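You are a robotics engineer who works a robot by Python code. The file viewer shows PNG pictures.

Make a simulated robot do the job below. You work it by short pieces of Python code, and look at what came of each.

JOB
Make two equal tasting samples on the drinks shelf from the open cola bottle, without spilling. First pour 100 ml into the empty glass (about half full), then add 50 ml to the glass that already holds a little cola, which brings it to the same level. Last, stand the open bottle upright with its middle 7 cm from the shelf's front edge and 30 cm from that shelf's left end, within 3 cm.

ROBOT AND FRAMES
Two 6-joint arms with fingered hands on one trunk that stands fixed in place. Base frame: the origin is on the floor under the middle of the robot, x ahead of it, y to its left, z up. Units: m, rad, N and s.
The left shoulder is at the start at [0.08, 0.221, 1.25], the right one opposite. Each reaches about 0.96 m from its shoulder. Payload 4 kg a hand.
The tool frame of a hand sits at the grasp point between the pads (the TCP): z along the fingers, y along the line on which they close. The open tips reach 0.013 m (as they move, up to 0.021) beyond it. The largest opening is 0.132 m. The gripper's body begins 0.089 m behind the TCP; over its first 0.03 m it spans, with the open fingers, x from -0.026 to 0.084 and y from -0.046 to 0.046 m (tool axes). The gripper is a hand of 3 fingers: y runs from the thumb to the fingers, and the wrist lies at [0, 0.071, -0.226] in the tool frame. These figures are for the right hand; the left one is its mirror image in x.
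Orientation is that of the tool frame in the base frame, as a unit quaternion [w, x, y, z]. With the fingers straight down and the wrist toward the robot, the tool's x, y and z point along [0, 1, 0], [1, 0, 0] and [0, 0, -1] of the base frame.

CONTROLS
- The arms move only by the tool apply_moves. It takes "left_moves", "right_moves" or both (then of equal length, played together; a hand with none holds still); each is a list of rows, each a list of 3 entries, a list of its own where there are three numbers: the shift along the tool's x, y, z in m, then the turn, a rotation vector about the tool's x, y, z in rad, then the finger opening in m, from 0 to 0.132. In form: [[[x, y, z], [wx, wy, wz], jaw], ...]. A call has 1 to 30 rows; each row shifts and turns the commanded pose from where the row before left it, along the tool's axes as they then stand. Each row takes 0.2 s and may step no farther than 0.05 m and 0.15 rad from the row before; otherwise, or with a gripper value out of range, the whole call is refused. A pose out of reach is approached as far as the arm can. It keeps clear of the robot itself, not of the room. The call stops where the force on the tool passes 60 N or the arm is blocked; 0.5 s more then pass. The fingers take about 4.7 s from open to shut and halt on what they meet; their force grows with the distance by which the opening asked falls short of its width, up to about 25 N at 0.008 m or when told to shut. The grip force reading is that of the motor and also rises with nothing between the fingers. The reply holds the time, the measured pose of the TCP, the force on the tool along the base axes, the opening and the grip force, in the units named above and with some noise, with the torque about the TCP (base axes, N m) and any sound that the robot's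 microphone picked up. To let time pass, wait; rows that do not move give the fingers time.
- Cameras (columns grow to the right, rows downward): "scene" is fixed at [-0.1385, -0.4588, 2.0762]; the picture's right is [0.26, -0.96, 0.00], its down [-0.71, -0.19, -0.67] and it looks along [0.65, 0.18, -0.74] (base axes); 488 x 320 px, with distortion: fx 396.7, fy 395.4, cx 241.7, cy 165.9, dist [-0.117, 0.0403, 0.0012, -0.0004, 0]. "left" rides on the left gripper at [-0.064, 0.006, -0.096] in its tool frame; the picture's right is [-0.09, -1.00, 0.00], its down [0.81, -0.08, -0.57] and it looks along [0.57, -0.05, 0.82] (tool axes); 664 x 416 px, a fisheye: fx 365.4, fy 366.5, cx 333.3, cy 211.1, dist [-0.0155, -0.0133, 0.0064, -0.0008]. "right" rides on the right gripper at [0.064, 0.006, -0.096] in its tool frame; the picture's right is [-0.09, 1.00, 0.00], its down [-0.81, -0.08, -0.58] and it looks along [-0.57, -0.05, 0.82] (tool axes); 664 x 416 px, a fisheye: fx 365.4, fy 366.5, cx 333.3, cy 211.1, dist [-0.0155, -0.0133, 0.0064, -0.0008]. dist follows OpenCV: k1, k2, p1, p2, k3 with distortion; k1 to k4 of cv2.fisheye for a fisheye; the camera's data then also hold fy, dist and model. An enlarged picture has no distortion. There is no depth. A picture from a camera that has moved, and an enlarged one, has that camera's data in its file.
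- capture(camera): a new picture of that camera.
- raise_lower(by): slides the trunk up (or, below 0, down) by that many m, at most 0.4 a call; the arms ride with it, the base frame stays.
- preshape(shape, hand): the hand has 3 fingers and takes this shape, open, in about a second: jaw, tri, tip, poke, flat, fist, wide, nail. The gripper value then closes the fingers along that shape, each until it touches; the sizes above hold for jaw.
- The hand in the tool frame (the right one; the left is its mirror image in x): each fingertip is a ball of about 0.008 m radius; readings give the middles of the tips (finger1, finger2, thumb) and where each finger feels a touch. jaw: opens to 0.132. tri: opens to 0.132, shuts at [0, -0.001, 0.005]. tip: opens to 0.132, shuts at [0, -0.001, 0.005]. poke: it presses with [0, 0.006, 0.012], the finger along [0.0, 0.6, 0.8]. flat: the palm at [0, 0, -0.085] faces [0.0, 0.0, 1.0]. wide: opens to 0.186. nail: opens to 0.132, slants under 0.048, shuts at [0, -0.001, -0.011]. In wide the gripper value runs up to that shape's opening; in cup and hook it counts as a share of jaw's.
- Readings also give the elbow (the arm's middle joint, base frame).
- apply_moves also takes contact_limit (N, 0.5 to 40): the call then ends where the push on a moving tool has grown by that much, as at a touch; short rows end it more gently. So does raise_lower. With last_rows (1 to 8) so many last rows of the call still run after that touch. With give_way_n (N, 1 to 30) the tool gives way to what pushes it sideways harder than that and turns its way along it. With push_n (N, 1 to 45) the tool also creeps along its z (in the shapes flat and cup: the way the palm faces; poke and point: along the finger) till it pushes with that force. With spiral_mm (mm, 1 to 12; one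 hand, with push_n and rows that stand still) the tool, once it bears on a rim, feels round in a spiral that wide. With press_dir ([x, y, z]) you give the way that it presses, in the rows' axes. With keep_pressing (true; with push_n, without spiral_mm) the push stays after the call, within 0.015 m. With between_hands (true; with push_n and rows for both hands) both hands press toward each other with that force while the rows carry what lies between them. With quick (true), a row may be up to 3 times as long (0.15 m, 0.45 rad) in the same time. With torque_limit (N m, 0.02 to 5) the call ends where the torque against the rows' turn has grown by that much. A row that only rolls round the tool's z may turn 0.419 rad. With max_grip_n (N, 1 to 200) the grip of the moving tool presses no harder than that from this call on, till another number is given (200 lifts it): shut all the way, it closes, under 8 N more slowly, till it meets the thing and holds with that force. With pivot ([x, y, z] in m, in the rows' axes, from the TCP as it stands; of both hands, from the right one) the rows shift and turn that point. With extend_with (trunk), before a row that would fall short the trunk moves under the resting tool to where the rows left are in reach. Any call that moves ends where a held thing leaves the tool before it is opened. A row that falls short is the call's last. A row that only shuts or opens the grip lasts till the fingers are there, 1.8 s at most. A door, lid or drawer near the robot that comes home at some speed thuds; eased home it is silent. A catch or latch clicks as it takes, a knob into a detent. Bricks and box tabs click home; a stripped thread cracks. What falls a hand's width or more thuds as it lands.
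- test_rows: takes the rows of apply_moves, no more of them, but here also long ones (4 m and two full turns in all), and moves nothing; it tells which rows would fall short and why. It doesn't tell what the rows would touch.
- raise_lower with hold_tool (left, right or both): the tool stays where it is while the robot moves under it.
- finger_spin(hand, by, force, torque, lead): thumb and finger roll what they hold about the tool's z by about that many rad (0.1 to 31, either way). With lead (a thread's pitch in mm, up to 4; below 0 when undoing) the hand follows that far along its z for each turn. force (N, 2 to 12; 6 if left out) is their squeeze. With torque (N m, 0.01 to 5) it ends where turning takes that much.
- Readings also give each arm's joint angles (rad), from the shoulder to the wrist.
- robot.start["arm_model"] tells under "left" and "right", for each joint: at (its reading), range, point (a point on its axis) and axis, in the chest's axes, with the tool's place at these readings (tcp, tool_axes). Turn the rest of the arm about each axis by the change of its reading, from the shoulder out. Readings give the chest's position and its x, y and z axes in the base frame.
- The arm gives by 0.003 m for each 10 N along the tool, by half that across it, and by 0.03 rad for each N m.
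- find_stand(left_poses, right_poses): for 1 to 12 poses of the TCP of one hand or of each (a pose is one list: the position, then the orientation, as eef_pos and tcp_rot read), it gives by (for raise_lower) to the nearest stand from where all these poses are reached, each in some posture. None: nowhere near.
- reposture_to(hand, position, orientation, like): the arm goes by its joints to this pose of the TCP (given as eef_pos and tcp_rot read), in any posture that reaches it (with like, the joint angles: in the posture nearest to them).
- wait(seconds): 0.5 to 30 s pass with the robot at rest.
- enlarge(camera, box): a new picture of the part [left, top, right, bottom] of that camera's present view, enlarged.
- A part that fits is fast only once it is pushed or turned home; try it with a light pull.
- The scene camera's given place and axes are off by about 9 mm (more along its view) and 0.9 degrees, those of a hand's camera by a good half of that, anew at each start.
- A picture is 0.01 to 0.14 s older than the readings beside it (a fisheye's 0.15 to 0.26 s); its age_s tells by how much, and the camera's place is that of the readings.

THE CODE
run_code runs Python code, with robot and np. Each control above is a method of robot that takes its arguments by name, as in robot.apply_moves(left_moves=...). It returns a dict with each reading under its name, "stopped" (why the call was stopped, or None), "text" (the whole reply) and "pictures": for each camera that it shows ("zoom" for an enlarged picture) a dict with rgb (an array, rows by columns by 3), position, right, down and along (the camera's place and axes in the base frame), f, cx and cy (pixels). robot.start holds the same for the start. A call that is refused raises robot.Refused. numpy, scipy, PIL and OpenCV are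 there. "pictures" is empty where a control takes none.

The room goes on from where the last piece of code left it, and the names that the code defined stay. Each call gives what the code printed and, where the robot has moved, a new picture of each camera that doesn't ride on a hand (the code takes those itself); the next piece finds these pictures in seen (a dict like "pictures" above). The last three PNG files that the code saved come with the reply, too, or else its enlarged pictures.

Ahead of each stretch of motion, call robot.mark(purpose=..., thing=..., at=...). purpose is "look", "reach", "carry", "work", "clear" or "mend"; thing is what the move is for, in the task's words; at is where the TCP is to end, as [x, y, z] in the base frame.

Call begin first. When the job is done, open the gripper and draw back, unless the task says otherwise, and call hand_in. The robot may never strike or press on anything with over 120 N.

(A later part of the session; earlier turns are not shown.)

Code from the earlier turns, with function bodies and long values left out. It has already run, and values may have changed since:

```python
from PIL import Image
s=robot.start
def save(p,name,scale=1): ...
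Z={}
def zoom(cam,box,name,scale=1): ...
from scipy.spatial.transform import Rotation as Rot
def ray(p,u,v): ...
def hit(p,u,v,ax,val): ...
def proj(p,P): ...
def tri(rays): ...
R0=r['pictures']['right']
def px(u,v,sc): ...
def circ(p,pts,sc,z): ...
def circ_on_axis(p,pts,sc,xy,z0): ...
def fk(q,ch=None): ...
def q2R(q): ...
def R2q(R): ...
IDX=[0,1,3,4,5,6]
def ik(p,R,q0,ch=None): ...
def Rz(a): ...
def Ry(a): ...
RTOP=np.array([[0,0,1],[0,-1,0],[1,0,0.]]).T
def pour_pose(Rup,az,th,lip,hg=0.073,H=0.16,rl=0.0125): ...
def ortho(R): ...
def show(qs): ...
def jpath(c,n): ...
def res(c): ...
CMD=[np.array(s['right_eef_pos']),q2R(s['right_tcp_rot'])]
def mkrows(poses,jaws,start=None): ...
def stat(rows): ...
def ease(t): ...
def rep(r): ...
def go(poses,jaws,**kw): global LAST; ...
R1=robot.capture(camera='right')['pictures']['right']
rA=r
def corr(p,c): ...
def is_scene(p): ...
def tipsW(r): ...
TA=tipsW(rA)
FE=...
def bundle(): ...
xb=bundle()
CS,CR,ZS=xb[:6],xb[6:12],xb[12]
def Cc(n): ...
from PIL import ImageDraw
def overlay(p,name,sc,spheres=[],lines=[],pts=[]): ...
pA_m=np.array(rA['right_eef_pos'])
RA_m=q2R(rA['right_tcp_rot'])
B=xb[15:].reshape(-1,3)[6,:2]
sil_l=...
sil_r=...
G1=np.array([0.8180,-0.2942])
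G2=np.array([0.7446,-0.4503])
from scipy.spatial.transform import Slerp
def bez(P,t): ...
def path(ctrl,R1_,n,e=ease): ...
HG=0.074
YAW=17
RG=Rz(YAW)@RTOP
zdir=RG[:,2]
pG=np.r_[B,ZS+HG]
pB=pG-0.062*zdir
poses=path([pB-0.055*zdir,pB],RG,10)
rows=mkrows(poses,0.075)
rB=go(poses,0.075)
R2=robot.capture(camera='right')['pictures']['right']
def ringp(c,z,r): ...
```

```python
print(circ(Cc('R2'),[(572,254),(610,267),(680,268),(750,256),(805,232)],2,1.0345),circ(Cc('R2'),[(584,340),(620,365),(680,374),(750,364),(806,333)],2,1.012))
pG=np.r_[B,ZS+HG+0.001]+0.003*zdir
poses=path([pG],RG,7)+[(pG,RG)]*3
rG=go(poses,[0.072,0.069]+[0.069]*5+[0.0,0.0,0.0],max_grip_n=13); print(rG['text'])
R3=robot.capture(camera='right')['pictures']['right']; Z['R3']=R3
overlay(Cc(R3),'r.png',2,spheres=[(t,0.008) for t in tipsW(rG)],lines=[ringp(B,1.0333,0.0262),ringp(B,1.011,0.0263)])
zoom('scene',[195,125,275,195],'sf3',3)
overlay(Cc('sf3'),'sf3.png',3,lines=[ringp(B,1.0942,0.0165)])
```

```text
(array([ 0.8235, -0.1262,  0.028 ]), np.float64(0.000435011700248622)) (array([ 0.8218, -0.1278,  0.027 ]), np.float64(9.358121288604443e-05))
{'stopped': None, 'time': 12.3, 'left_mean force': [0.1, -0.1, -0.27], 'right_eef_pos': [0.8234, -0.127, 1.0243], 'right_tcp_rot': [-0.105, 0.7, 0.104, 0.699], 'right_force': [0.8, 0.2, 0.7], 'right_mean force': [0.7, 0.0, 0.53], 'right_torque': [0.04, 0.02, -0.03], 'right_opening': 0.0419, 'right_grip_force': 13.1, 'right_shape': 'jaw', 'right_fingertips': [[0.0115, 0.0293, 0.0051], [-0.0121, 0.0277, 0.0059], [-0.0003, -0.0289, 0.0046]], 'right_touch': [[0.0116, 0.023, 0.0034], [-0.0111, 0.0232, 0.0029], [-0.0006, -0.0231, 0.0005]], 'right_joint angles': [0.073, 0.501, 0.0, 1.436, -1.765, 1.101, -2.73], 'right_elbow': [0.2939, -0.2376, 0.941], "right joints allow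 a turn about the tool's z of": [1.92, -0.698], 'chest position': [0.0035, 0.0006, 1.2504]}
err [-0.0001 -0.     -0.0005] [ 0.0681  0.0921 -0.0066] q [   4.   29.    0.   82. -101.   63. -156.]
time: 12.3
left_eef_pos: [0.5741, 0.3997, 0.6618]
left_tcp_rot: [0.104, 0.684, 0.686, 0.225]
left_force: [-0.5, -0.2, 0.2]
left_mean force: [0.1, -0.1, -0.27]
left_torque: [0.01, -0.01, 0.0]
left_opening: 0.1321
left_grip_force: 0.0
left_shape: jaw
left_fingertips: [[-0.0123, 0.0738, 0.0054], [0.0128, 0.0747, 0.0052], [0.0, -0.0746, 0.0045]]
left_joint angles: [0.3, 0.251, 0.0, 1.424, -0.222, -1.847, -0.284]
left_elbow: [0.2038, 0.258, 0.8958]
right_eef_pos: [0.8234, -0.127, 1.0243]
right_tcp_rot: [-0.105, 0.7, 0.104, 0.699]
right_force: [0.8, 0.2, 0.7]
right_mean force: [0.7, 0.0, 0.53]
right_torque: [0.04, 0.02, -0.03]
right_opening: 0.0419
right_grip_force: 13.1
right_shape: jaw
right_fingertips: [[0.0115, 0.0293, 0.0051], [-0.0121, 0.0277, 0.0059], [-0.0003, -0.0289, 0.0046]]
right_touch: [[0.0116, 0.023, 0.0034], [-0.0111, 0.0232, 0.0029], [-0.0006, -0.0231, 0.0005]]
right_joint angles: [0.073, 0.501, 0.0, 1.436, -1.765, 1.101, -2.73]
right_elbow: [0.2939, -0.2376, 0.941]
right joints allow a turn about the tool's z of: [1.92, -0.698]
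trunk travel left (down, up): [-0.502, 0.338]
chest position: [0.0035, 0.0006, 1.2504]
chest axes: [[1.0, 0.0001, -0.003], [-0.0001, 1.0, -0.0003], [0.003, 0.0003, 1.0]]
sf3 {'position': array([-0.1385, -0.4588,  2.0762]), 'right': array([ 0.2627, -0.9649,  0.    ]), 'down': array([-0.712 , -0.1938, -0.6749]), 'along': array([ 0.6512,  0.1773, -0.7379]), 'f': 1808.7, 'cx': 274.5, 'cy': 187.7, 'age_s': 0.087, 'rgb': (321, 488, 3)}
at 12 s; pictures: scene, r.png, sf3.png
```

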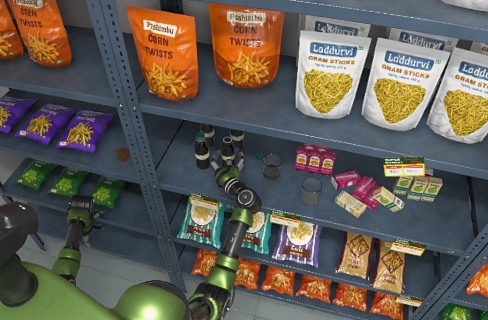

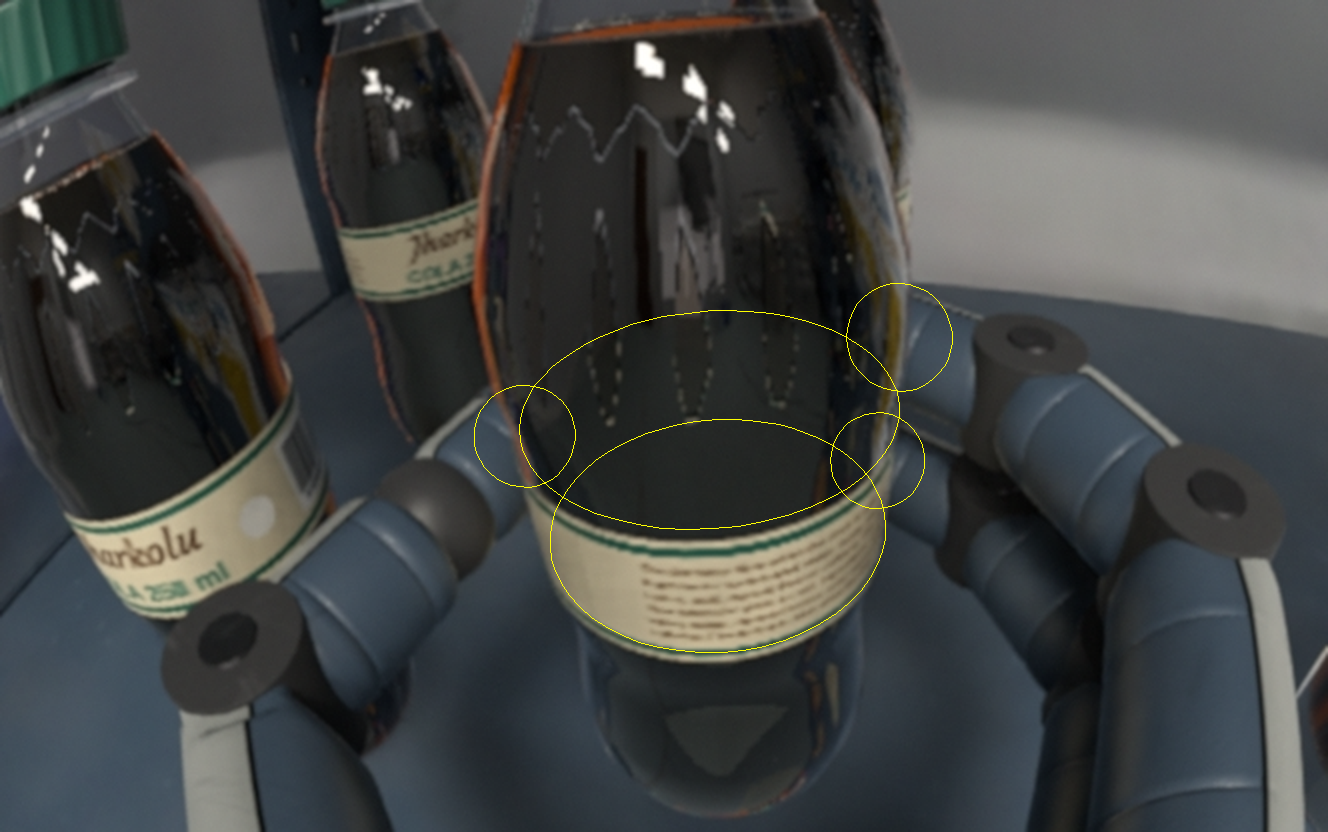

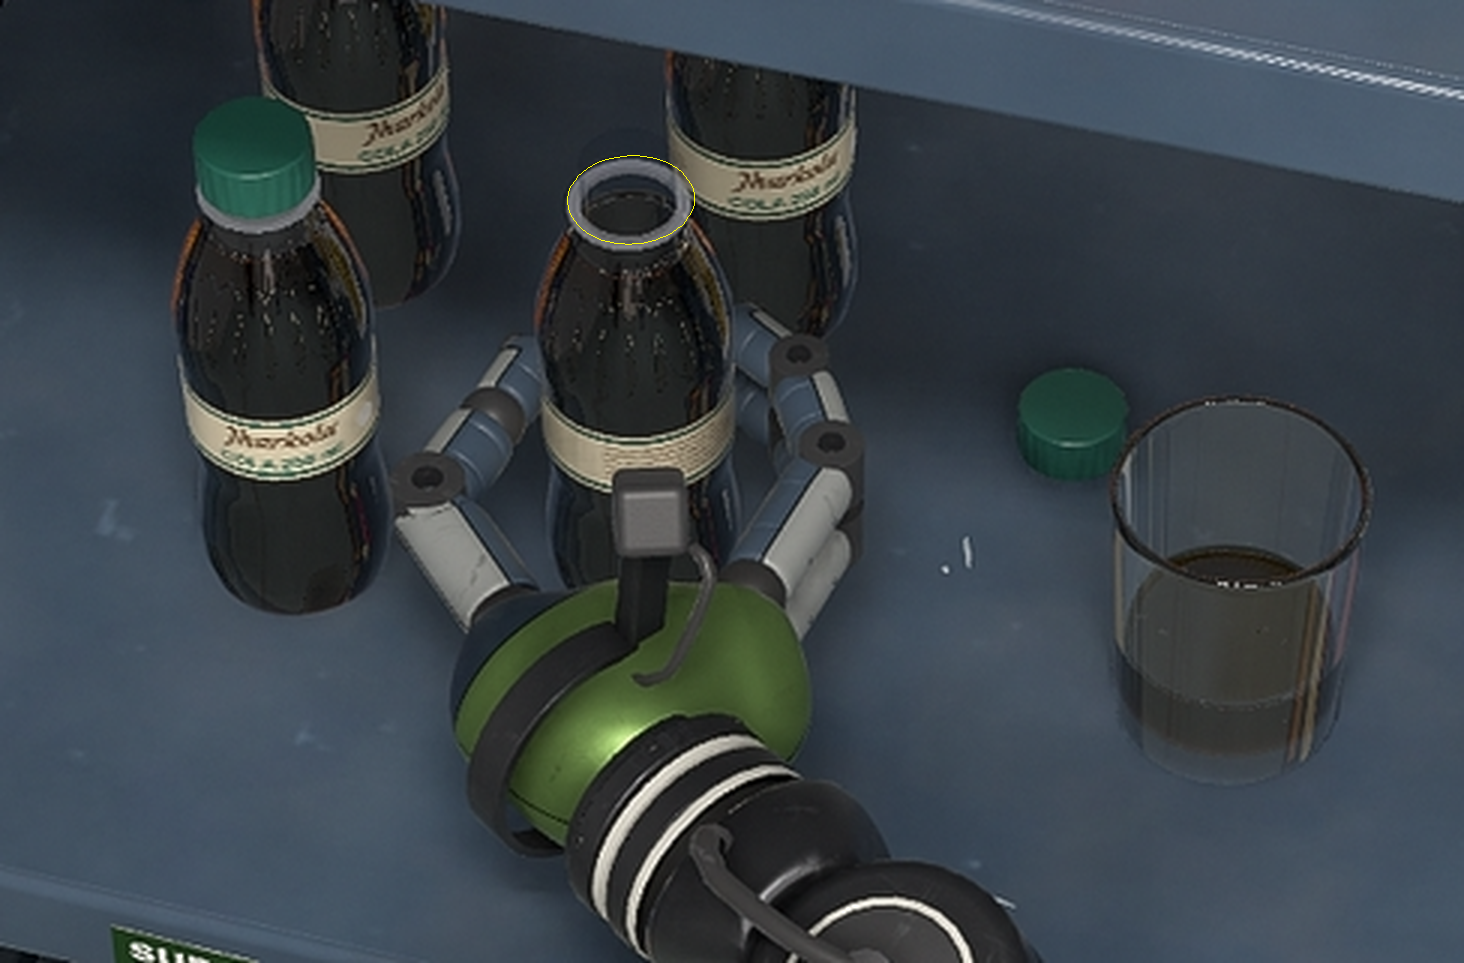

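```python
PH=np.array([0,0.004,0.012,0.022,0.034,0.047,0.06,0.083,0.096,0.1085,0.1227,0.1334,0.1416,0.16]);PR=np.array([0.022,0.0253,0.0267,0.0268,0.0258,0.0245,0.0258,0.0257,0.0266,0.0256,0.0216,0.0166,0.0127,0.0127])
hh=np.linspace(0.001,0.16,800);rr_=np.interp(hh,PH,PR)-0.0005;dh=hh[1]-hh[0]
print('V0',(np.pi*rr_**2*dh)[hh<0.1333].sum()*1e6,'full',(np.pi*rr_**2*dh).sum()*1e6)
def cap(th,head=0):
    t=np.radians(th); u=((0.16-hh)*np.cos(t)-rr_[-1]*np.sin(t)+head)/np.sin(t); u=np.clip(u/rr_,-1,1)
    return (rr_**2*(np.arccos(-u)+u*np.sqrt(1-u*u))*dh).sum()*1e6
print([(t,round(cap(t)),round(cap(t,0.002))) for t in(45,50,55,60,63,66,69,72,75,78,80,82,84,86,88,90)])
BO=np.array([-0.0745,0,-0.005])  # bottle base in tool frame
def pose_for(yaw,az,th,lip):
    Rup=Rz(yaw)@RTOP; d=np.array([np.cos(np.radians(az)),np.sin(np.radians(az)),0]); T=Rot.from_rotvec(np.cross([0,0,1],d)*np.radians(th)).as_matrix()
    return np.array(lip)-T@(Rup@(BO+[0.16,0,0])+0.0125*d),T@Rup
def seg(a,b,r,n=5): return [(np.array(a)+(np.array(b)-np.array(a))*t,r) for t in np.linspace(0,1,n)]
HAND=[]
for x in(0.012,-0.012): HAND+=seg([x,.029,.005],[x,.041,-.012],.009,3)+seg([x,.041,-.012],[x,.049,-.045],.011)+seg([x,.049,-.045],[x,.025,-.085],.011)
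HAND+=seg([0,-.029,.005],[0,-.052,-.045],.011)+seg([0,-.052,-.045],[0,-.028,-.088],.012)+seg([0,-.017,-.11],[0,.017,-.11],.031,3)+seg([0,0,-.14],[0,.071,-.226],.036)+[(np.array([x,.071,-.226]),.042) for x in(-.02,.03)]+seg([.03,.006,-.11],[.07,.006,-.104],.014)
BPTS=np.array([BO+[h,r*np.cos(a),r*np.sin(a)] for h,r in list(zip(np.linspace(0,.16,41),np.interp(np.linspace(0,.16,41),PH,PR)))+[(0.144,0.0165)] for a in np.linspace(0,2*np.pi,24,endpoint=False)])
ALLP=np.vstack([BPTS,[c for c,_ in HAND]]);ALLR=np.r_[np.zeros(len(BPTS)),[r for _,r in HAND]]
def dcyl(P,c,r,zt):
    a=np.linalg.norm(P[:,:2]-c,axis=1)-r;b=P[:,2]-zt;return np.where((a>0)&(b>0),np.hypot(a,b),np.maximum(a,b))
def dbox(P,lo,hi):
    q=np.maximum(np.array(lo)-P,P-np.array(hi));return np.linalg.norm(np.maximum(q,0),axis=1)+np.minimum(q.max(1),0)
def clear(p,R):
    P=ALLP@R.T+p
    D=dict(g1=dcyl(P,G1,.035,1.034),g2=dcyl(P,G2,.035,1.034),b1=dcyl(P,[.7975,-.034],.027,1.114),b2=dcyl(P,[.933,-.135],.027,1.114),shelf=dbox(P,[.665,-1,.92],[1.1,.13,ZS]),up=dbox(P,[.665,-1,1.29],[1.1,.13,1.33]),mango=dbox(P,[.87,-.52,.9],[1,-.37,1.045]))
    return {k:round(float((v-ALLR).min())*1000) for k,v in D.items()}
def lip_for(G,az,th):
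    d=np.array([np.cos(np.radians(az)),np.sin(np.radians(az))])
    back=np.interp(th,[30,45,55,70,90],[0.030,0.016,0.011,0.010,0.010]); z=np.interp(th,[30,45,55,65,75,82,90],[1.125,1.096,1.076,1.061,1.053,1.050,1.048])
    return np.r_[G-back*d,z]
qn=np.array(rG['right_joint angles'])
for G,yaw,az in((G2,-5,-80),(G1,5,-70)):
    q=qn
    for th in(30,45,55,65,75,80,85,90):
        p,R=pose_for(yaw,az,th,lip_for(G,az,th));q,e=ik(p,R,q);print(th,p,np.degrees(q[IDX]).round(),clear(p,R))
for nm,G,yaw,az,th in(('zg2',G2,-5,-80,78),('zg1',G1,5,-70,84)):
    p,R=pose_for(yaw,az,th,lip_for(G,az,th)); overlay(Cc(nm),nm+'o.png',2,spheres=[(R@c+p,r) for c,r in HAND],lines=[BPTS@R.T+p])
```

```text
V0 252.2357577412396 full 266.21188251433136
[(45, 260, 262), (50, 258, 260), (55, 255, 258), (60, 249, 253), (63, 243, 248), (66, 237, 242), (69, 228, 235), (72, 216, 224), (75, 200, 210), (78, 175, 188), (80, 155, 169), (82, 134, 148), (84, 112, 126), (86, 91, 104), (88, 70, 83), (90, 50, 63)]
30 [ 0.735  -0.3683  1.0566] [  25.   19.  103.  -97.   56. -123.] {'g1': 41, 'g2': 9, 'b1': 259, 'b2': 237, 'shelf': 32, 'up': 151, 'mango': 115}
45 [ 0.7347 -0.3664  1.0435] [  25.   17.  102.  -91.   50. -114.] {'g1': 39, 'g2': 7, 'b1': 247, 'b2': 229, 'shelf': 26, 'up': 170, 'mango': 112}
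55 [ 0.7342 -0.3633  1.0361] [  24.   17.  101.  -89.   45. -108.] {'g1': 38, 'g2': 10, 'b1': 239, 'b2': 224, 'shelf': 26, 'up': 184, 'mango': 111}
65 [ 0.7333 -0.3583  1.035 ] [  23.   16.  102.  -87.   41. -100.] {'g1': 38, 'g2': 6, 'b1': 231, 'b2': 219, 'shelf': 34, 'up': 186, 'mango': 111}
75 [ 0.7328 -0.3554  1.0417] [ 23.  16. 103. -88.  36. -90.] {'g1': 38, 'g2': 6, 'b1': 226, 'b2': 216, 'shelf': 43, 'up': 177, 'mango': 111}
80 [ 0.7327 -0.3548  1.047 ] [ 23.  16. 104. -90.  34. -84.] {'g1': 38, 'g2': 7, 'b1': 225, 'b2': 215, 'shelf': 48, 'up': 170, 'mango': 112}
85 [ 0.7327 -0.3548  1.053 ] [ 23.  16. 104. -92.  31. -77.] {'g1': 40, 'g2': 8, 'b1': 225, 'b2': 215, 'shelf': 55, 'up': 163, 'mango': 112}
90 [ 0.7328 -0.3554  1.0592] [ 23.  17. 105. -95.  29. -69.] {'g1': 44, 'g2': 10, 'b1': 225, 'b2': 215, 'shelf': 62, 'up': 157, 'mango': 112}
30 [ 0.7943 -0.2151  1.0566] [  10.   23.   95.  -98.   51. -125.] {'g1': 9, 'g2': 136, 'b1': 100, 'b2': 107, 'shelf': 32, 'up': 148, 'mango': 129}
45 [ 0.7937 -0.2133  1.0435] [   9.   22.   94.  -92.   45. -117.] {'g1': 7, 'g2': 133, 'b1': 89, 'b2': 108, 'shelf': 26, 'up': 168, 'mango': 119}
55 [ 0.7926 -0.2104  1.0361] [   9.   22.   94.  -88.   40. -112.] {'g1': 10, 'g2': 130, 'b1': 81, 'b2': 108, 'shelf': 26, 'up': 182, 'mango': 107}
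65 [ 0.7909 -0.2056  1.035 ] [   8.   21.   94.  -86.   36. -104.] {'g1': 6, 'g2': 122, 'b1': 73, 'b2': 107, 'shelf': 34, 'up': 183, 'mango': 103}
75 [ 0.7899 -0.2028  1.0417] [  8.  21.  95. -87.  31. -95.] {'g1': 6, 'g2': 116, 'b1': 68, 'b2': 108, 'shelf': 43, 'up': 174, 'mango': 101}
80 [ 0.7897 -0.2022  1.047 ] [  7.  21.  96. -88.  29. -88.] {'g1': 7, 'g2': 114, 'b1': 67, 'b2': 108, 'shelf': 48, 'up': 168, 'mango': 101}
85 [ 0.7897 -0.2022  1.053 ] [  7.  21.  97. -90.  27. -82.] {'g1': 8, 'g2': 112, 'b1': 67, 'b2': 108, 'shelf': 55, 'up': 161, 'mango': 101}
90 [ 0.7899 -0.2028  1.0592] [  7.  22.  97. -93.  25. -74.] {'g1': 10, 'g2': 109, 'b1': 67, 'b2': 108, 'shelf': 62, 'up': 155, 'mango': 100}
at 12 s; pictures: zg2o.png, zg1o.png
```

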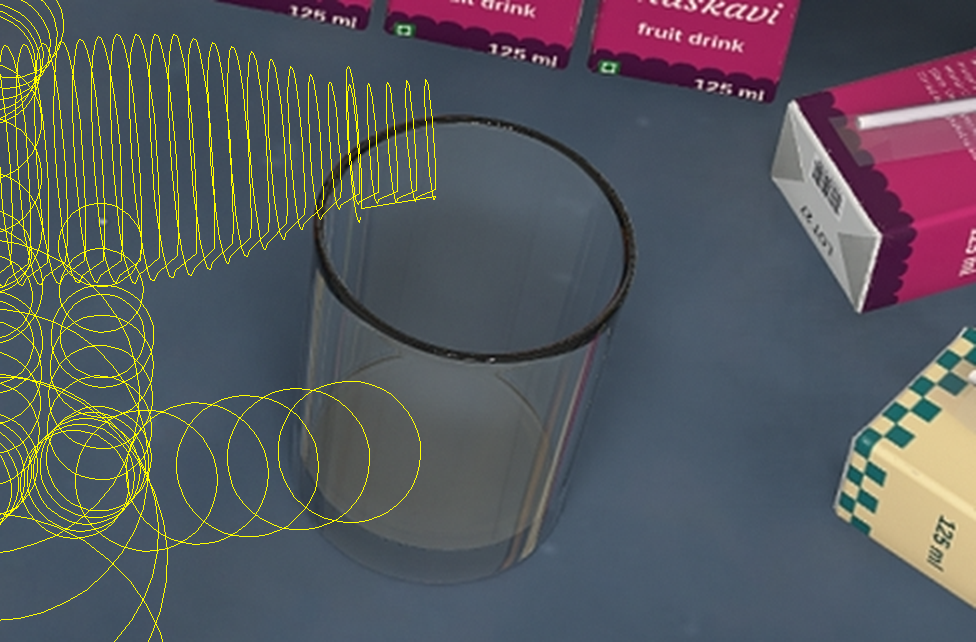

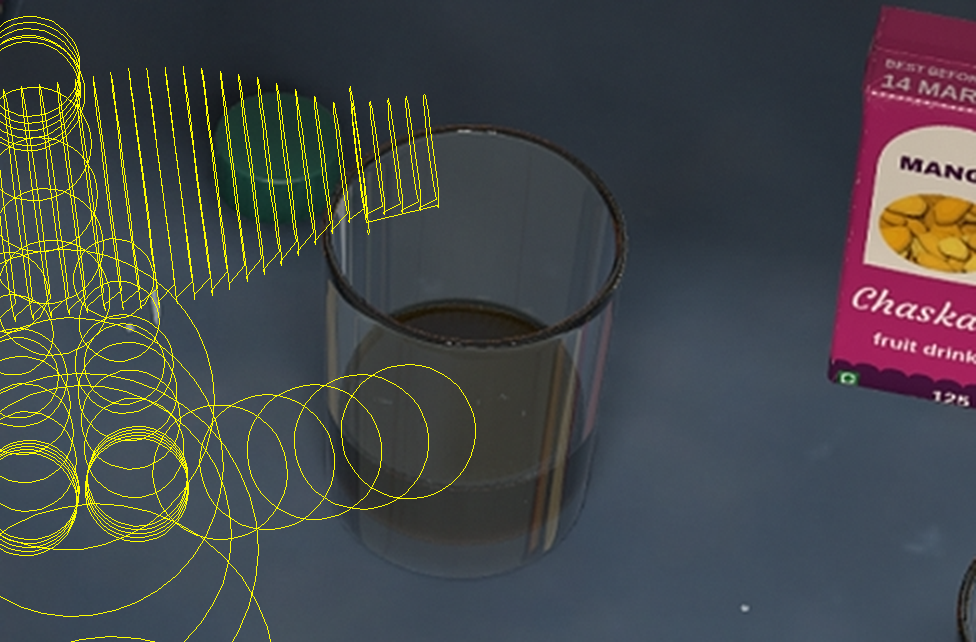

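```python
def crop(p,box,name,sc,gain=2.2):
    a=np.asarray(p['rgb']).astype(float)[box[1]:box[3],box[0]:box[2]]; a=np.clip((a-25)*gain,0,255).astype(np.uint8)
    im=Image.fromarray(a); im.resize((im.width*sc,im.height*sc),Image.BICUBIC).save(name)
crop(Z['rg'],[220,330,500,580],'a.png',4,2.8)
crop(Z['zg1'],[150,130,320,300],'b.png',6,3)
crop(Z['zg2'],[135,140,315,300],'c.png',6,3)
```

```text
at 12 s; pictures: a.png, b.png, c.png
```

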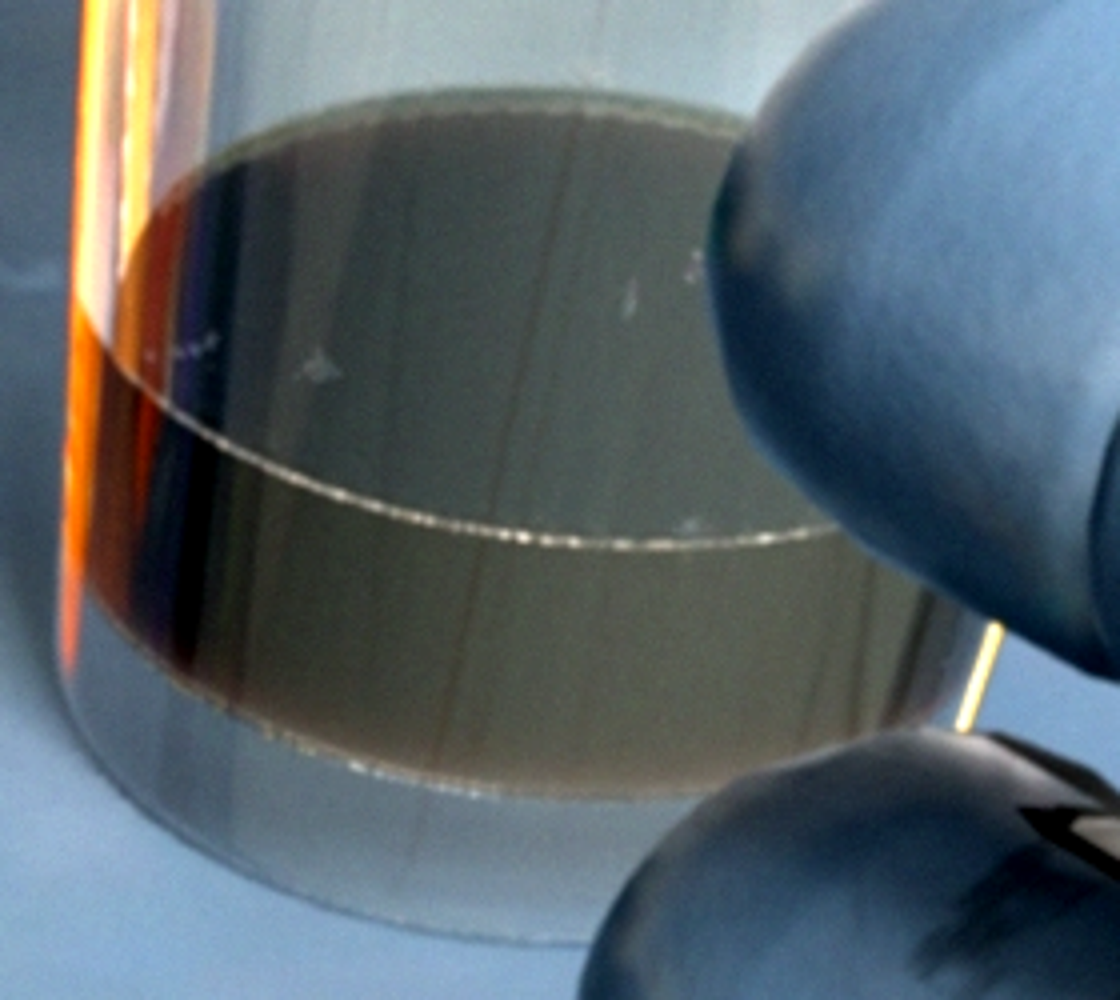

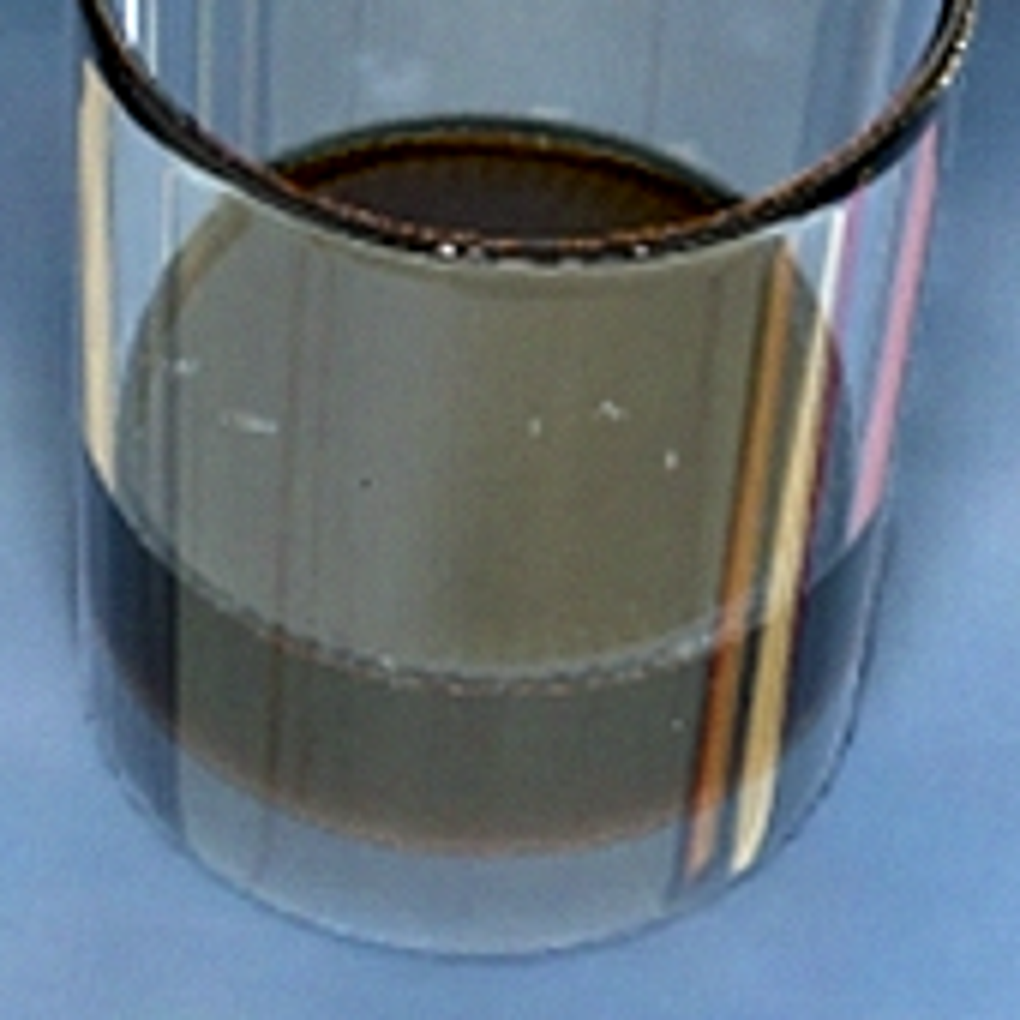

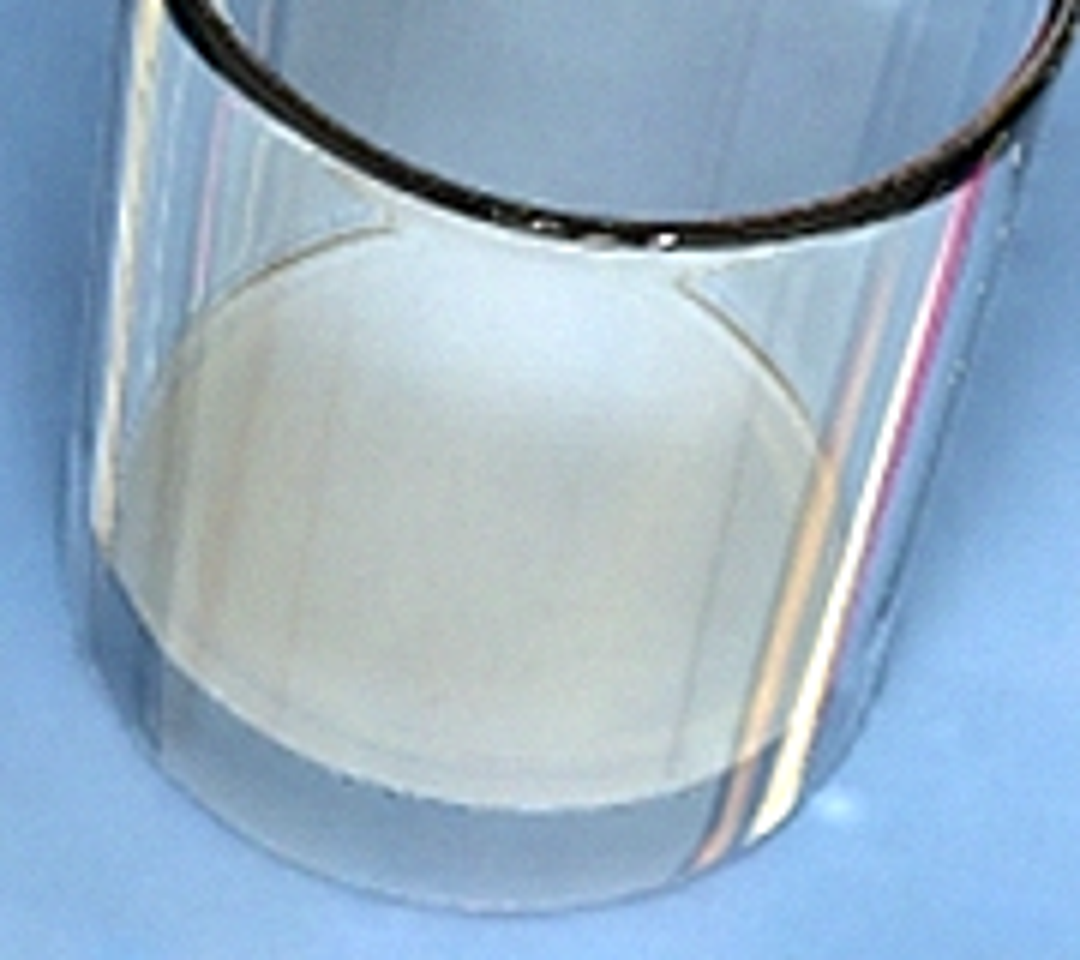

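```python
G1s=np.array([0.8178,-0.2937])
def r_out(z): return 0.0306+(z-ZS)/0.084*0.0037
def r_in(z): return r_out(z)-0.0022
def wall(p,u,v,G,rf,far):
    o,d=ray(p,u,v); z=0.99
    for _ in range(20):
        a=d[:2]@d[:2];b=(o[:2]-G)@d[:2];c=(o[:2]-G)@(o[:2]-G)-rf(z)**2; t=(-b+(1 if far else -1)*np.sqrt(max(b*b-a*c,0)))/a; z=o[2]+t*d[2]
    return z-ZS
def cp(u,v,box,sc): a,b=px(u,v,sc);return a+box[0],b+box[1]
bx=[150,130]
print('g1 far',[wall(Cc('zg1'),*cp(u,v,bx,6),G1s,r_in,True) for u,v in((500,136),(350,158),(650,165))])
print('g1 near',[wall(Cc('zg1'),*cp(u,v,bx,6),G1s,r_out,False) for u,v in((500,684),(300,645),(700,645),(490,858),(480,958))])
print('g2 near',[wall(Cc('zg2'),*cp(u,v,[135,140],6),G2,r_out,False) for u,v in((530,810),(700,780),(500,915))])
G1h=np.array([0.8188,-0.2952])
print('h near',[wall(Cc('rg'),*cp(u,v,[220,330],4),G1h,r_out,False) for u,v in((520,537),(470,792),(440,930))],wall(Cc('rg'),*cp(560,110,[220,330],4),G1h,r_in,True))
HF=0.0095
def vol(h): z=np.linspace(HF,h,100); return np.mean(np.pi*r_in(z+ZS)**2)*(h-HF)*1e6
print([(h,round(vol(h),1)) for h in(0.027,0.028,0.029,0.03,0.044,0.045,0.046,0.047,0.048,0.084)])
def lip_for(G,az,th):
    d=np.array([np.cos(np.radians(az)),np.sin(np.radians(az))])
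    back=np.interp(th,[30,45,55,70,90],[0.030,0.016,0.011,0.010,0.010]); z=np.interp(th,[30,45,55,65,75,82,90],[1.128,1.099,1.078,1.064,1.056,1.052,1.049])
    return np.r_[G-back*d,z]
pC,RC=pose_for(-5,-80,42,lip_for(G2,-80,42)+[0,0,0.006])
n=26;posesC=[]
for t in ease(np.arange(1,n+1)/n):
    p=bez([pG,pG+[0,0,0.04],[0.735,-0.14,1.065],[0.715,-0.24,1.062],pC],t)
    posesC.append((p,pose_for(YAW+(-5-YAW)*ease(t),-80,42*np.clip((t-0.45)/0.55,0,1)**1.5,[0,0,0])[1]))
q=qn
for p,R in posesC[1::2]:
    q,e=ik(p,R,q);print(p,np.degrees(q[IDX]).round(),clear(p,R))
rows=mkrows(posesC,0.0);print(stat(rows),robot.test_rows(right_moves=rows)['text'])
```

```text
g1 far [np.float64(0.028245439028042774), np.float64(0.027150761700984405), np.float64(0.028708942596672116)]
g1 near [np.float64(0.0344020998895459), np.float64(0.0343314221338723), np.float64(0.034743459958464284), np.float64(0.012878143519411078), np.float64(0.0002784216976304821)]
g2 near [np.float64(0.013869501755434999), np.float64(0.014191131089956843), np.float64(0.00016125773378028452)]
h near [np.float64(0.03196704098724312), np.float64(0.011392276094811749), np.float64(-0.0006488080010994546)] 0.02860793346398982
[(0.027, np.float64(46.9)), (0.028, np.float64(49.6)), (0.029, np.float64(52.4)), (0.03, np.float64(55.2)), (0.044, np.float64(94.8)), (0.045, np.float64(97.7)), (0.046, np.float64(100.6)), (0.047, np.float64(103.6)), (0.048, np.float64(106.5)), (0.084, np.float64(217.4))]
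[ 0.8233 -0.127   1.0274] [   4.   29.   82. -101.   63. -156.] {'g1': 64, 'g2': 145, 'b1': 22, 'b2': 61, 'shelf': 3, 'up': 177, 'mango': 187}
[ 0.8215 -0.1273  1.0341] [   4.   29.   83. -102.   63. -155.] {'g1': 64, 'g2': 147, 'b1': 23, 'b2': 63, 'shelf': 10, 'up': 170, 'mango': 188}
[ 0.8153 -0.1291  1.0424] [   4.   28.   86. -103.   63. -153.] {'g1': 65, 'g2': 153, 'b1': 25, 'b2': 69, 'shelf': 18, 'up': 162, 'mango': 189}
[ 0.8032 -0.134   1.0503] [   4.   26.   90. -106.   62. -149.] {'g1': 66, 'g2': 163, 'b1': 31, 'b2': 81, 'shelf': 26, 'up': 154, 'mango': 192}
[ 0.786  -0.1445  1.0564] [   4.   23.   96. -109.   61. -146.] {'g1': 67, 'g2': 177, 'b1': 44, 'b2': 99, 'shelf': 32, 'up': 148, 'mango': 192}
[ 0.7668 -0.1627  1.0601] [   5.   20.  102. -112.   59. -142.] {'g1': 61, 'g2': 188, 'b1': 66, 'b2': 120, 'shelf': 36, 'up': 144, 'mango': 187}
[ 0.7493 -0.1895  1.0615] [   7.   17.  106. -112.   57. -138.] {'g1': 56, 'g2': 167, 'b1': 96, 'b2': 142, 'shelf': 36, 'up': 142, 'mango': 180}
[ 0.7366 -0.2239  1.0612] [  10.   15.  109. -110.   54. -133.] {'g1': 45, 'g2': 140, 'b1': 132, 'b2': 163, 'shelf': 34, 'up': 142, 'mango': 165}
[ 0.7299 -0.2628  1.06  ] [  14.   14.  110. -106.   52. -127.] {'g1': 41, 'g2': 105, 'b1': 169, 'b2': 183, 'shelf': 33, 'up': 145, 'mango': 147}
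[ 0.7286 -0.3015  1.0582] [  18.   15.  108. -102.   51. -122.] {'g1': 36, 'g2': 68, 'b1': 198, 'b2': 202, 'shelf': 33, 'up': 150, 'mango': 133}
[ 0.7307 -0.3349  1.0565] [  21.   16.  106.  -98.   51. -118.] {'g1': 36, 'g2': 36, 'b1': 224, 'b2': 216, 'shelf': 34, 'up': 153, 'mango': 121}
[ 0.7335 -0.3579  1.0552] [  24.   18.  104.  -95.   51. -115.] {'g1': 38, 'g2': 15, 'b1': 242, 'b2': 226, 'shelf': 35, 'up': 156, 'mango': 115}
[ 0.7347 -0.3664  1.0548] [  25.   18.  103.  -94.   51. -114.] {'g1': 39, 'g2': 7, 'b1': 249, 'b2': 230, 'shelf': 36, 'up': 157, 'mango': 114}
(np.float64(0.019906615078765205), np.float64(0.07792721384557683)) every row is in reach
right fingertips at the last pose, as now bent (base frame): [[0.736, -0.397, 1.044], [0.734, -0.38, 1.027], [0.742, -0.345, 1.073]]
at 12 s; pictures: scene
```

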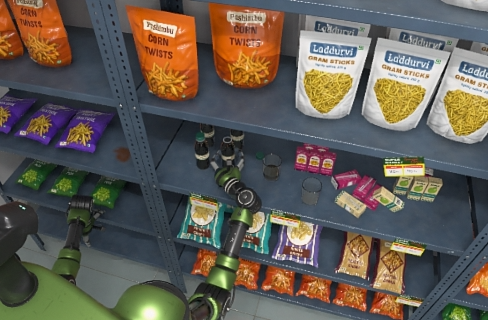

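```python
def lip_for(G,az,th):
    d=np.array([np.cos(np.radians(az)),np.sin(np.radians(az))])
    back=np.interp(th,[30,42,55,70,90],[0.040,0.024,0.012,0.010,0.010]); z=np.interp(th,[30,42,55,65,75,82,90],[1.128,1.112,1.082,1.066,1.057,1.053,1.050])
    return np.r_[G-back*d,z]
print([(th,clear(*pose_for(-5,-80,th,lip_for(G2,-80,th)))['g2']) for th in range(42,90,4)])
pC,RC=pose_for(-5,-80,42,lip_for(G2,-80,42))
n=26;posesC=[]
for t in ease(np.arange(1,n+1)/n):
    p=bez([pG,pG+[0,0,0.04],[0.735,-0.14,1.065],[0.715,-0.24,1.062],pC],t)
    posesC.append((p,pose_for(YAW+(-5-YAW)*ease(t),-80,42*np.clip((t-0.45)/0.55,0,1)**1.5,[0,0,0])[1]))
robot.mark(purpose='carry',thing='open cola bottle to the empty glass',at=[float(x) for x in pC])
rC=go(posesC,0.0)
w=robot.wait(seconds=2); rep(w)
def meas(r): return np.array(r['right_eef_pos']),q2R(r['right_tcp_rot'])
def bring(p,R,h,r): return [R@(BO+[h,r*np.cos(a),r*np.sin(a)])+p for a in np.linspace(0,2*np.pi,50)]
R4=robot.capture(camera='right')['pictures']['right']; Z['R4']=R4
overlay(Cc(R4),'r.png',2,lines=[bring(*meas(w),0.0835,0.0262),bring(*meas(w),0.0612,0.0263),ringp(G2,1.0334,0.0344)])
zoom('scene',[262,152,340,212],'sp',3)
overlay(Cc('sp'),'sp.png',3,lines=[bring(*meas(w),0.1444,0.0165),bring(*meas(w),0.16,0.0127)])
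```

```text
[(42, 12), (46, 12), (50, 13), (54, 14), (58, 13), (62, 12), (66, 10), (70, 9), (74, 9), (78, 10), (82, 10), (86, 11)]
{'stopped': None, 'time': 17.9, 'right_eef_pos': [0.7325, -0.3606, 1.0555], 'right_tcp_rot': [-0.218, 0.716, -0.274, 0.604], 'right_force': [0.2, 0.4, -3.1], 'right_torque': [-0.02, -0.04, 0.03], 'right_opening': 0.0413, 'right_grip_force': 13.1, 'right_shape': 'jaw', 'right_fingertips': [[0.0115, 0.0293, 0.0051], [-0.0119, 0.0287, 0.0052], [0.0002, -0.0281, 0.0044]], 'right_touch': [[0.0122, 0.0241, 0.004], [-0.0114, 0.0235, 0.0033], [0.0006, -0.022, 0.0019]], 'right_joint angles': [0.424, 0.304, 0.0, 1.822, -1.649, 0.887, -1.972], 'right_elbow': [0.2162, -0.2858, 0.9017], "right joints allow a turn about the tool's z of": [1.047, -1.745], 'chest position': [0.0039, -0.0007, 1.25]}
err [-0.0013  0.0007 -0.0005] [-0.2213  0.1323  0.2063] q [  24.   17.    0.  104.  -94.   51. -113.]
{'stopped': None, 'time': 20.2, 'left_mean force': [0.07, -0.11, 0.06], 'right_eef_pos': [0.7324, -0.3609, 1.0555], 'right_tcp_rot': [-0.218, 0.716, -0.274, 0.604], 'right_force': [0.1, 0.1, -3.2], 'right_mean force': [0.19, -0.03, -2.75], 'right_torque': [-0.03, -0.01, 0.0], 'right_opening': 0.0413, 'right_grip_force': 13.2, 'right_shape': 'jaw', 'right_fingertips': [[0.0115, 0.0293, 0.0051], [-0.0119, 0.0287, 0.0052], [0.0002, -0.0281, 0.0044]], 'right_touch': [[0.0123, 0.0239, 0.0031], [-0.0106, 0.0232, 0.0031], [0.0005, -0.0219, 0.0008]], 'right_joint angles': [0.424, 0.304, 0.0, 1.822, -1.649, 0.887, -1.972], 'right_elbow': [0.2162, -0.2858, 0.9017], 'chest position': [0.0039, -0.0007, 1.25]}
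err [-0.0014  0.0004 -0.0005] [-0.2213  0.1323  0.2063] q [  24.   17.    0.  104.  -94.   51. -113.]
sp {'position': array([-0.1385, -0.4588,  2.0762]), 'right': array([ 0.2627, -0.9649,  0.    ]), 'down': array([-0.712 , -0.1938, -0.6749]), 'along': array([ 0.6512,  0.1773, -0.7379]), 'f': 2096.9, 'cx': -72.0, 'cy': 74.5, 'age_s': 0.075, 'rgb': (321, 488, 3)}
at 20 s; pictures: scene, r.png, sp.png
```

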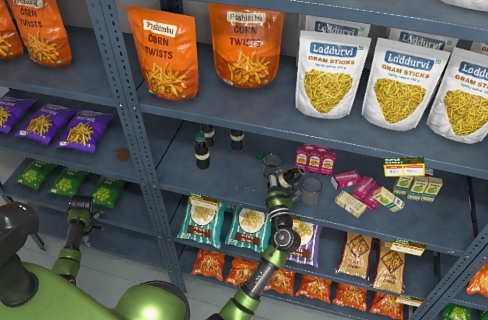

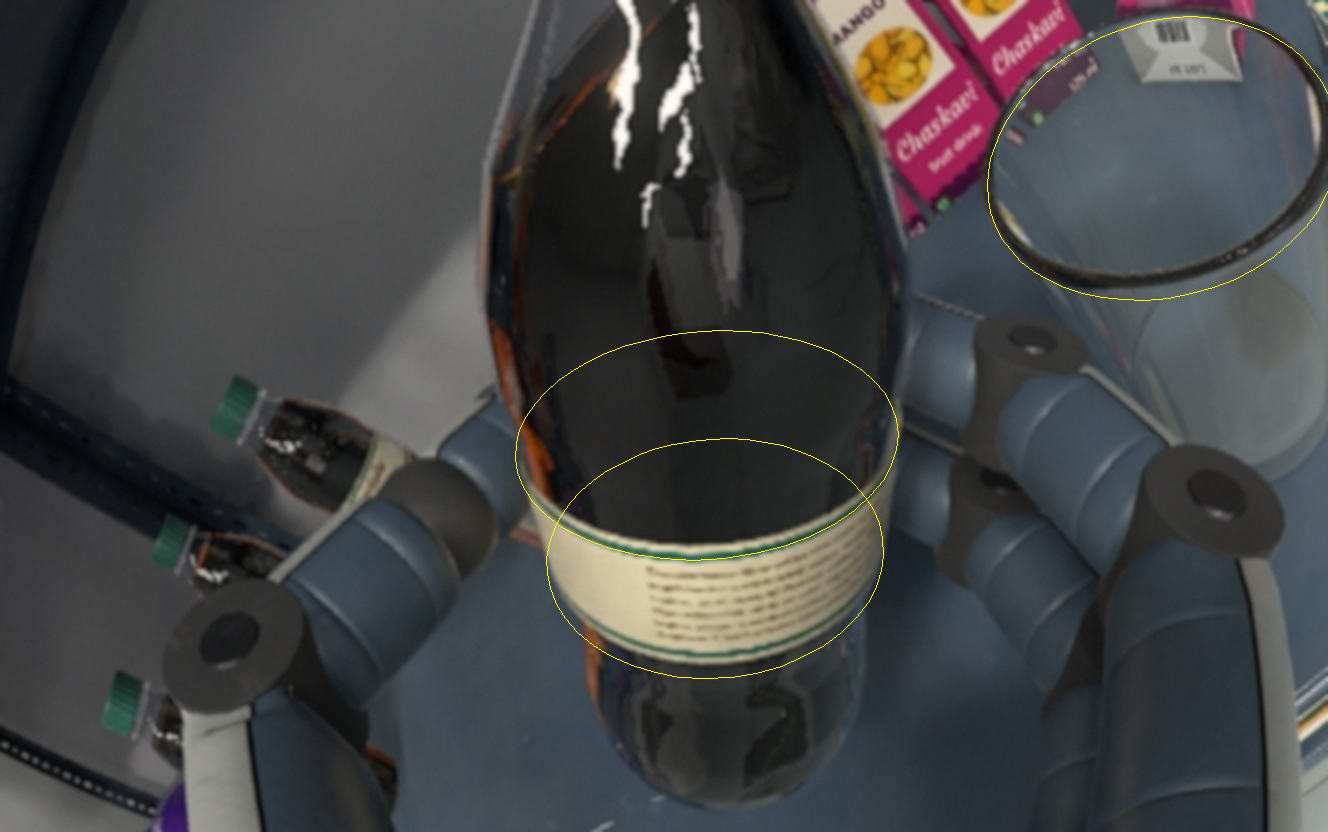

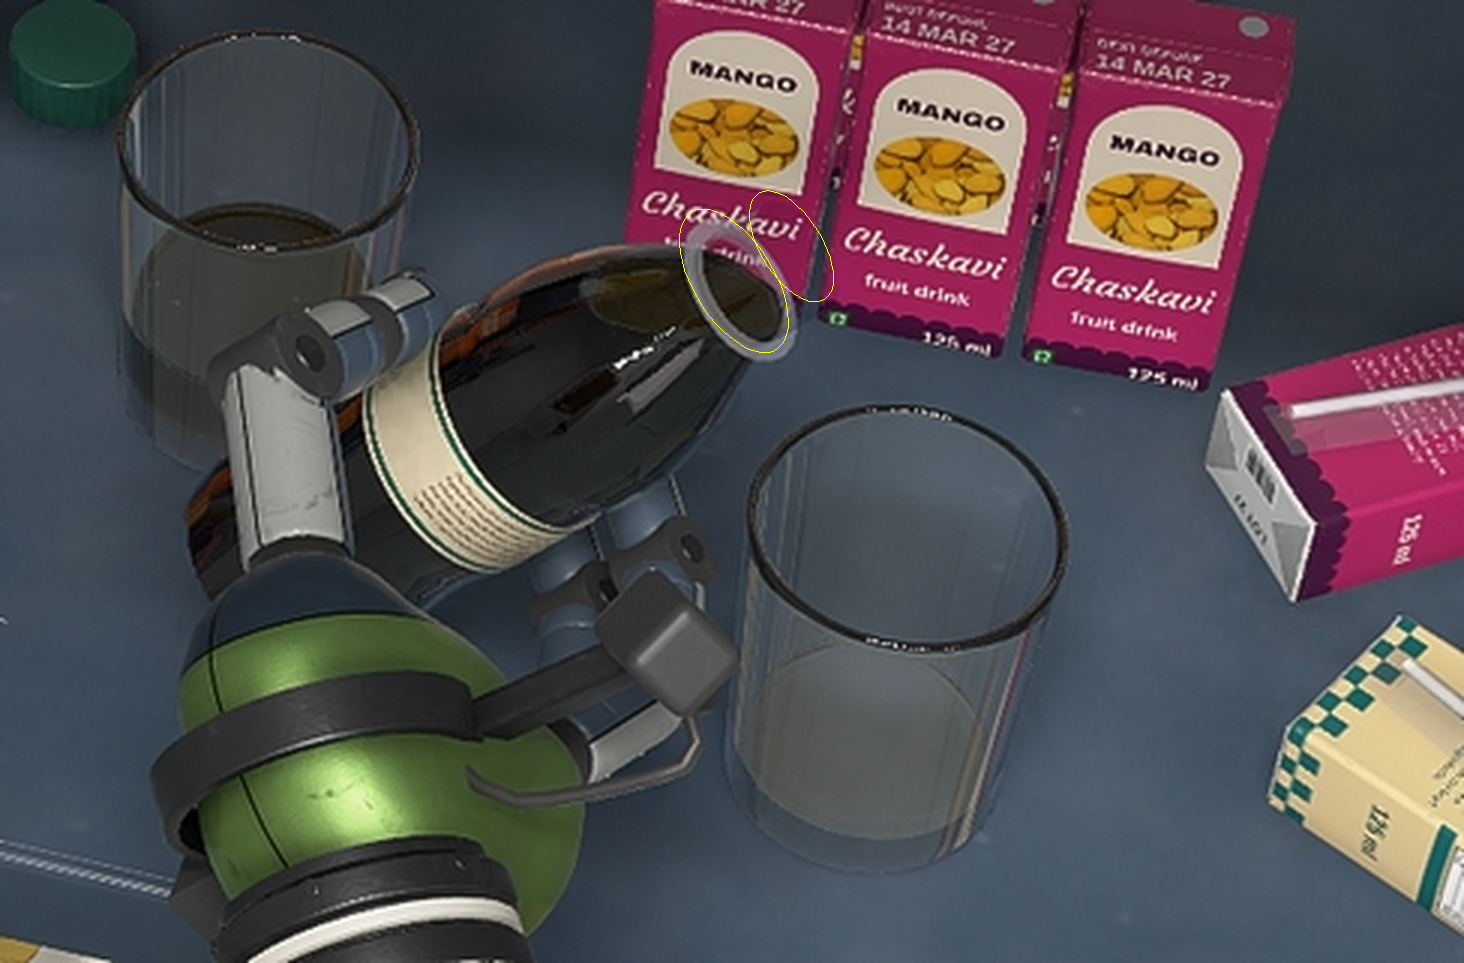

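```python
robot.mark(purpose='work',thing='pour 100 ml of cola into the empty glass',at=[float(x) for x in pose_for(-5,-80,79,lip_for(G2,-80,79))[0]])
def tilt(G,yaw,az,ths): return [pose_for(yaw,az,th,lip_for(G,az,th)) for th in ths]
ths=np.interp(np.arange(1,27),[0,2,8,14,20,26],[42,44.5,57,65.5,70.8,74])
rP=go(tilt(G2,-5,-80,ths),0.0)
p1=robot.enlarge(camera='scene',box=[286,160,334,210])['pictures']['zoom'];Z['p1']=p1
w=robot.wait(seconds=1.5); rep(w)
p2=robot.enlarge(camera='scene',box=[286,160,334,210])['pictures']['zoom'];Z['p2']=p2
R5=robot.capture(camera='right')['pictures']['right']
save(p1,'a.png',3); save(R5,'r.png',2)
def arc(G,h,rf,a0,a1): return [[G[0]+rf(ZS+h)*np.cos(t),G[1]+rf(ZS+h)*np.sin(t),ZS+h] for t in np.radians(np.linspace(a0,a1,20))]
overlay(Cc('p2'),'b.png',3,lines=[bring(*meas(w),0.1444,0.0165),arc(G2,0.046,r_in,-45,-25),arc(G2,0.052,r_out,205,225)])
```

```text
{'stopped': None, 'time': 25.7, 'right_eef_pos': [0.7321, -0.3584, 1.0451], 'right_tcp_rot': [-0.391, 0.658, -0.438, 0.471], 'right_force': [0.2, 0.0, -1.8], 'right_torque': [-0.02, 0.0, -0.03], 'right_opening': 0.0412, 'right_grip_force': 12.9, 'right_shape': 'jaw', 'right_fingertips': [[0.0115, 0.0293, 0.0051], [-0.0119, 0.0287, 0.0052], [0.0002, -0.0281, 0.0044]], 'right_touch': [[0.0129, 0.024, 0.003], [-0.0106, 0.0244, 0.0037], [-0.0003, -0.0215, 0.0012]], 'right_joint angles': [0.41, 0.278, 0.0, 1.813, -1.553, 0.644, -1.56], 'right_elbow': [0.21, -0.2782, 0.9006], "right joints allow a turn about the tool's z of": [0.524, -2.269], 'chest position': [0.0038, -0.0007, 1.25]}
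err [-0.0007 -0.0028 -0.    ] [-0.1226  0.0712  0.3014] q [ 23.  16.   0. 104. -89.  37. -89.]
{'stopped': None, 'time': 28.1, 'left_mean force': [0.01, 0.02, 0.01], 'right_eef_pos': [0.7321, -0.3585, 1.0452], 'right_tcp_rot': [-0.391, 0.658, -0.439, 0.471], 'right_force': [-0.3, -0.8, -3.6], 'right_mean force': [-0.47, -0.03, -2.1], 'right_torque': [-0.04, -0.01, 0.02], 'right_opening': 0.0412, 'right_grip_force': 13.0, 'right_shape': 'jaw', 'right_fingertips': [[0.0115, 0.0293, 0.0051], [-0.0119, 0.0287, 0.0052], [0.0002, -0.0281, 0.0044]], 'right_touch': [[0.0118, 0.0242, 0.0027], [-0.0106, 0.0238, 0.0044], [-0.0002, -0.0217, 0.0015]], 'right_joint angles': [0.41, 0.278, 0.0, 1.813, -1.553, 0.644, -1.56], 'right_elbow': [0.21, -0.2782, 0.9006], 'chest position': [0.0038, -0.0007, 1.25]}
err [-0.0007 -0.0029  0.0001] [-0.0684  0.116   0.2261] q [ 23.  16.   0. 104. -89.  37. -89.]
at 30 s; pictures: scene, a.png, r.png, b.png
```

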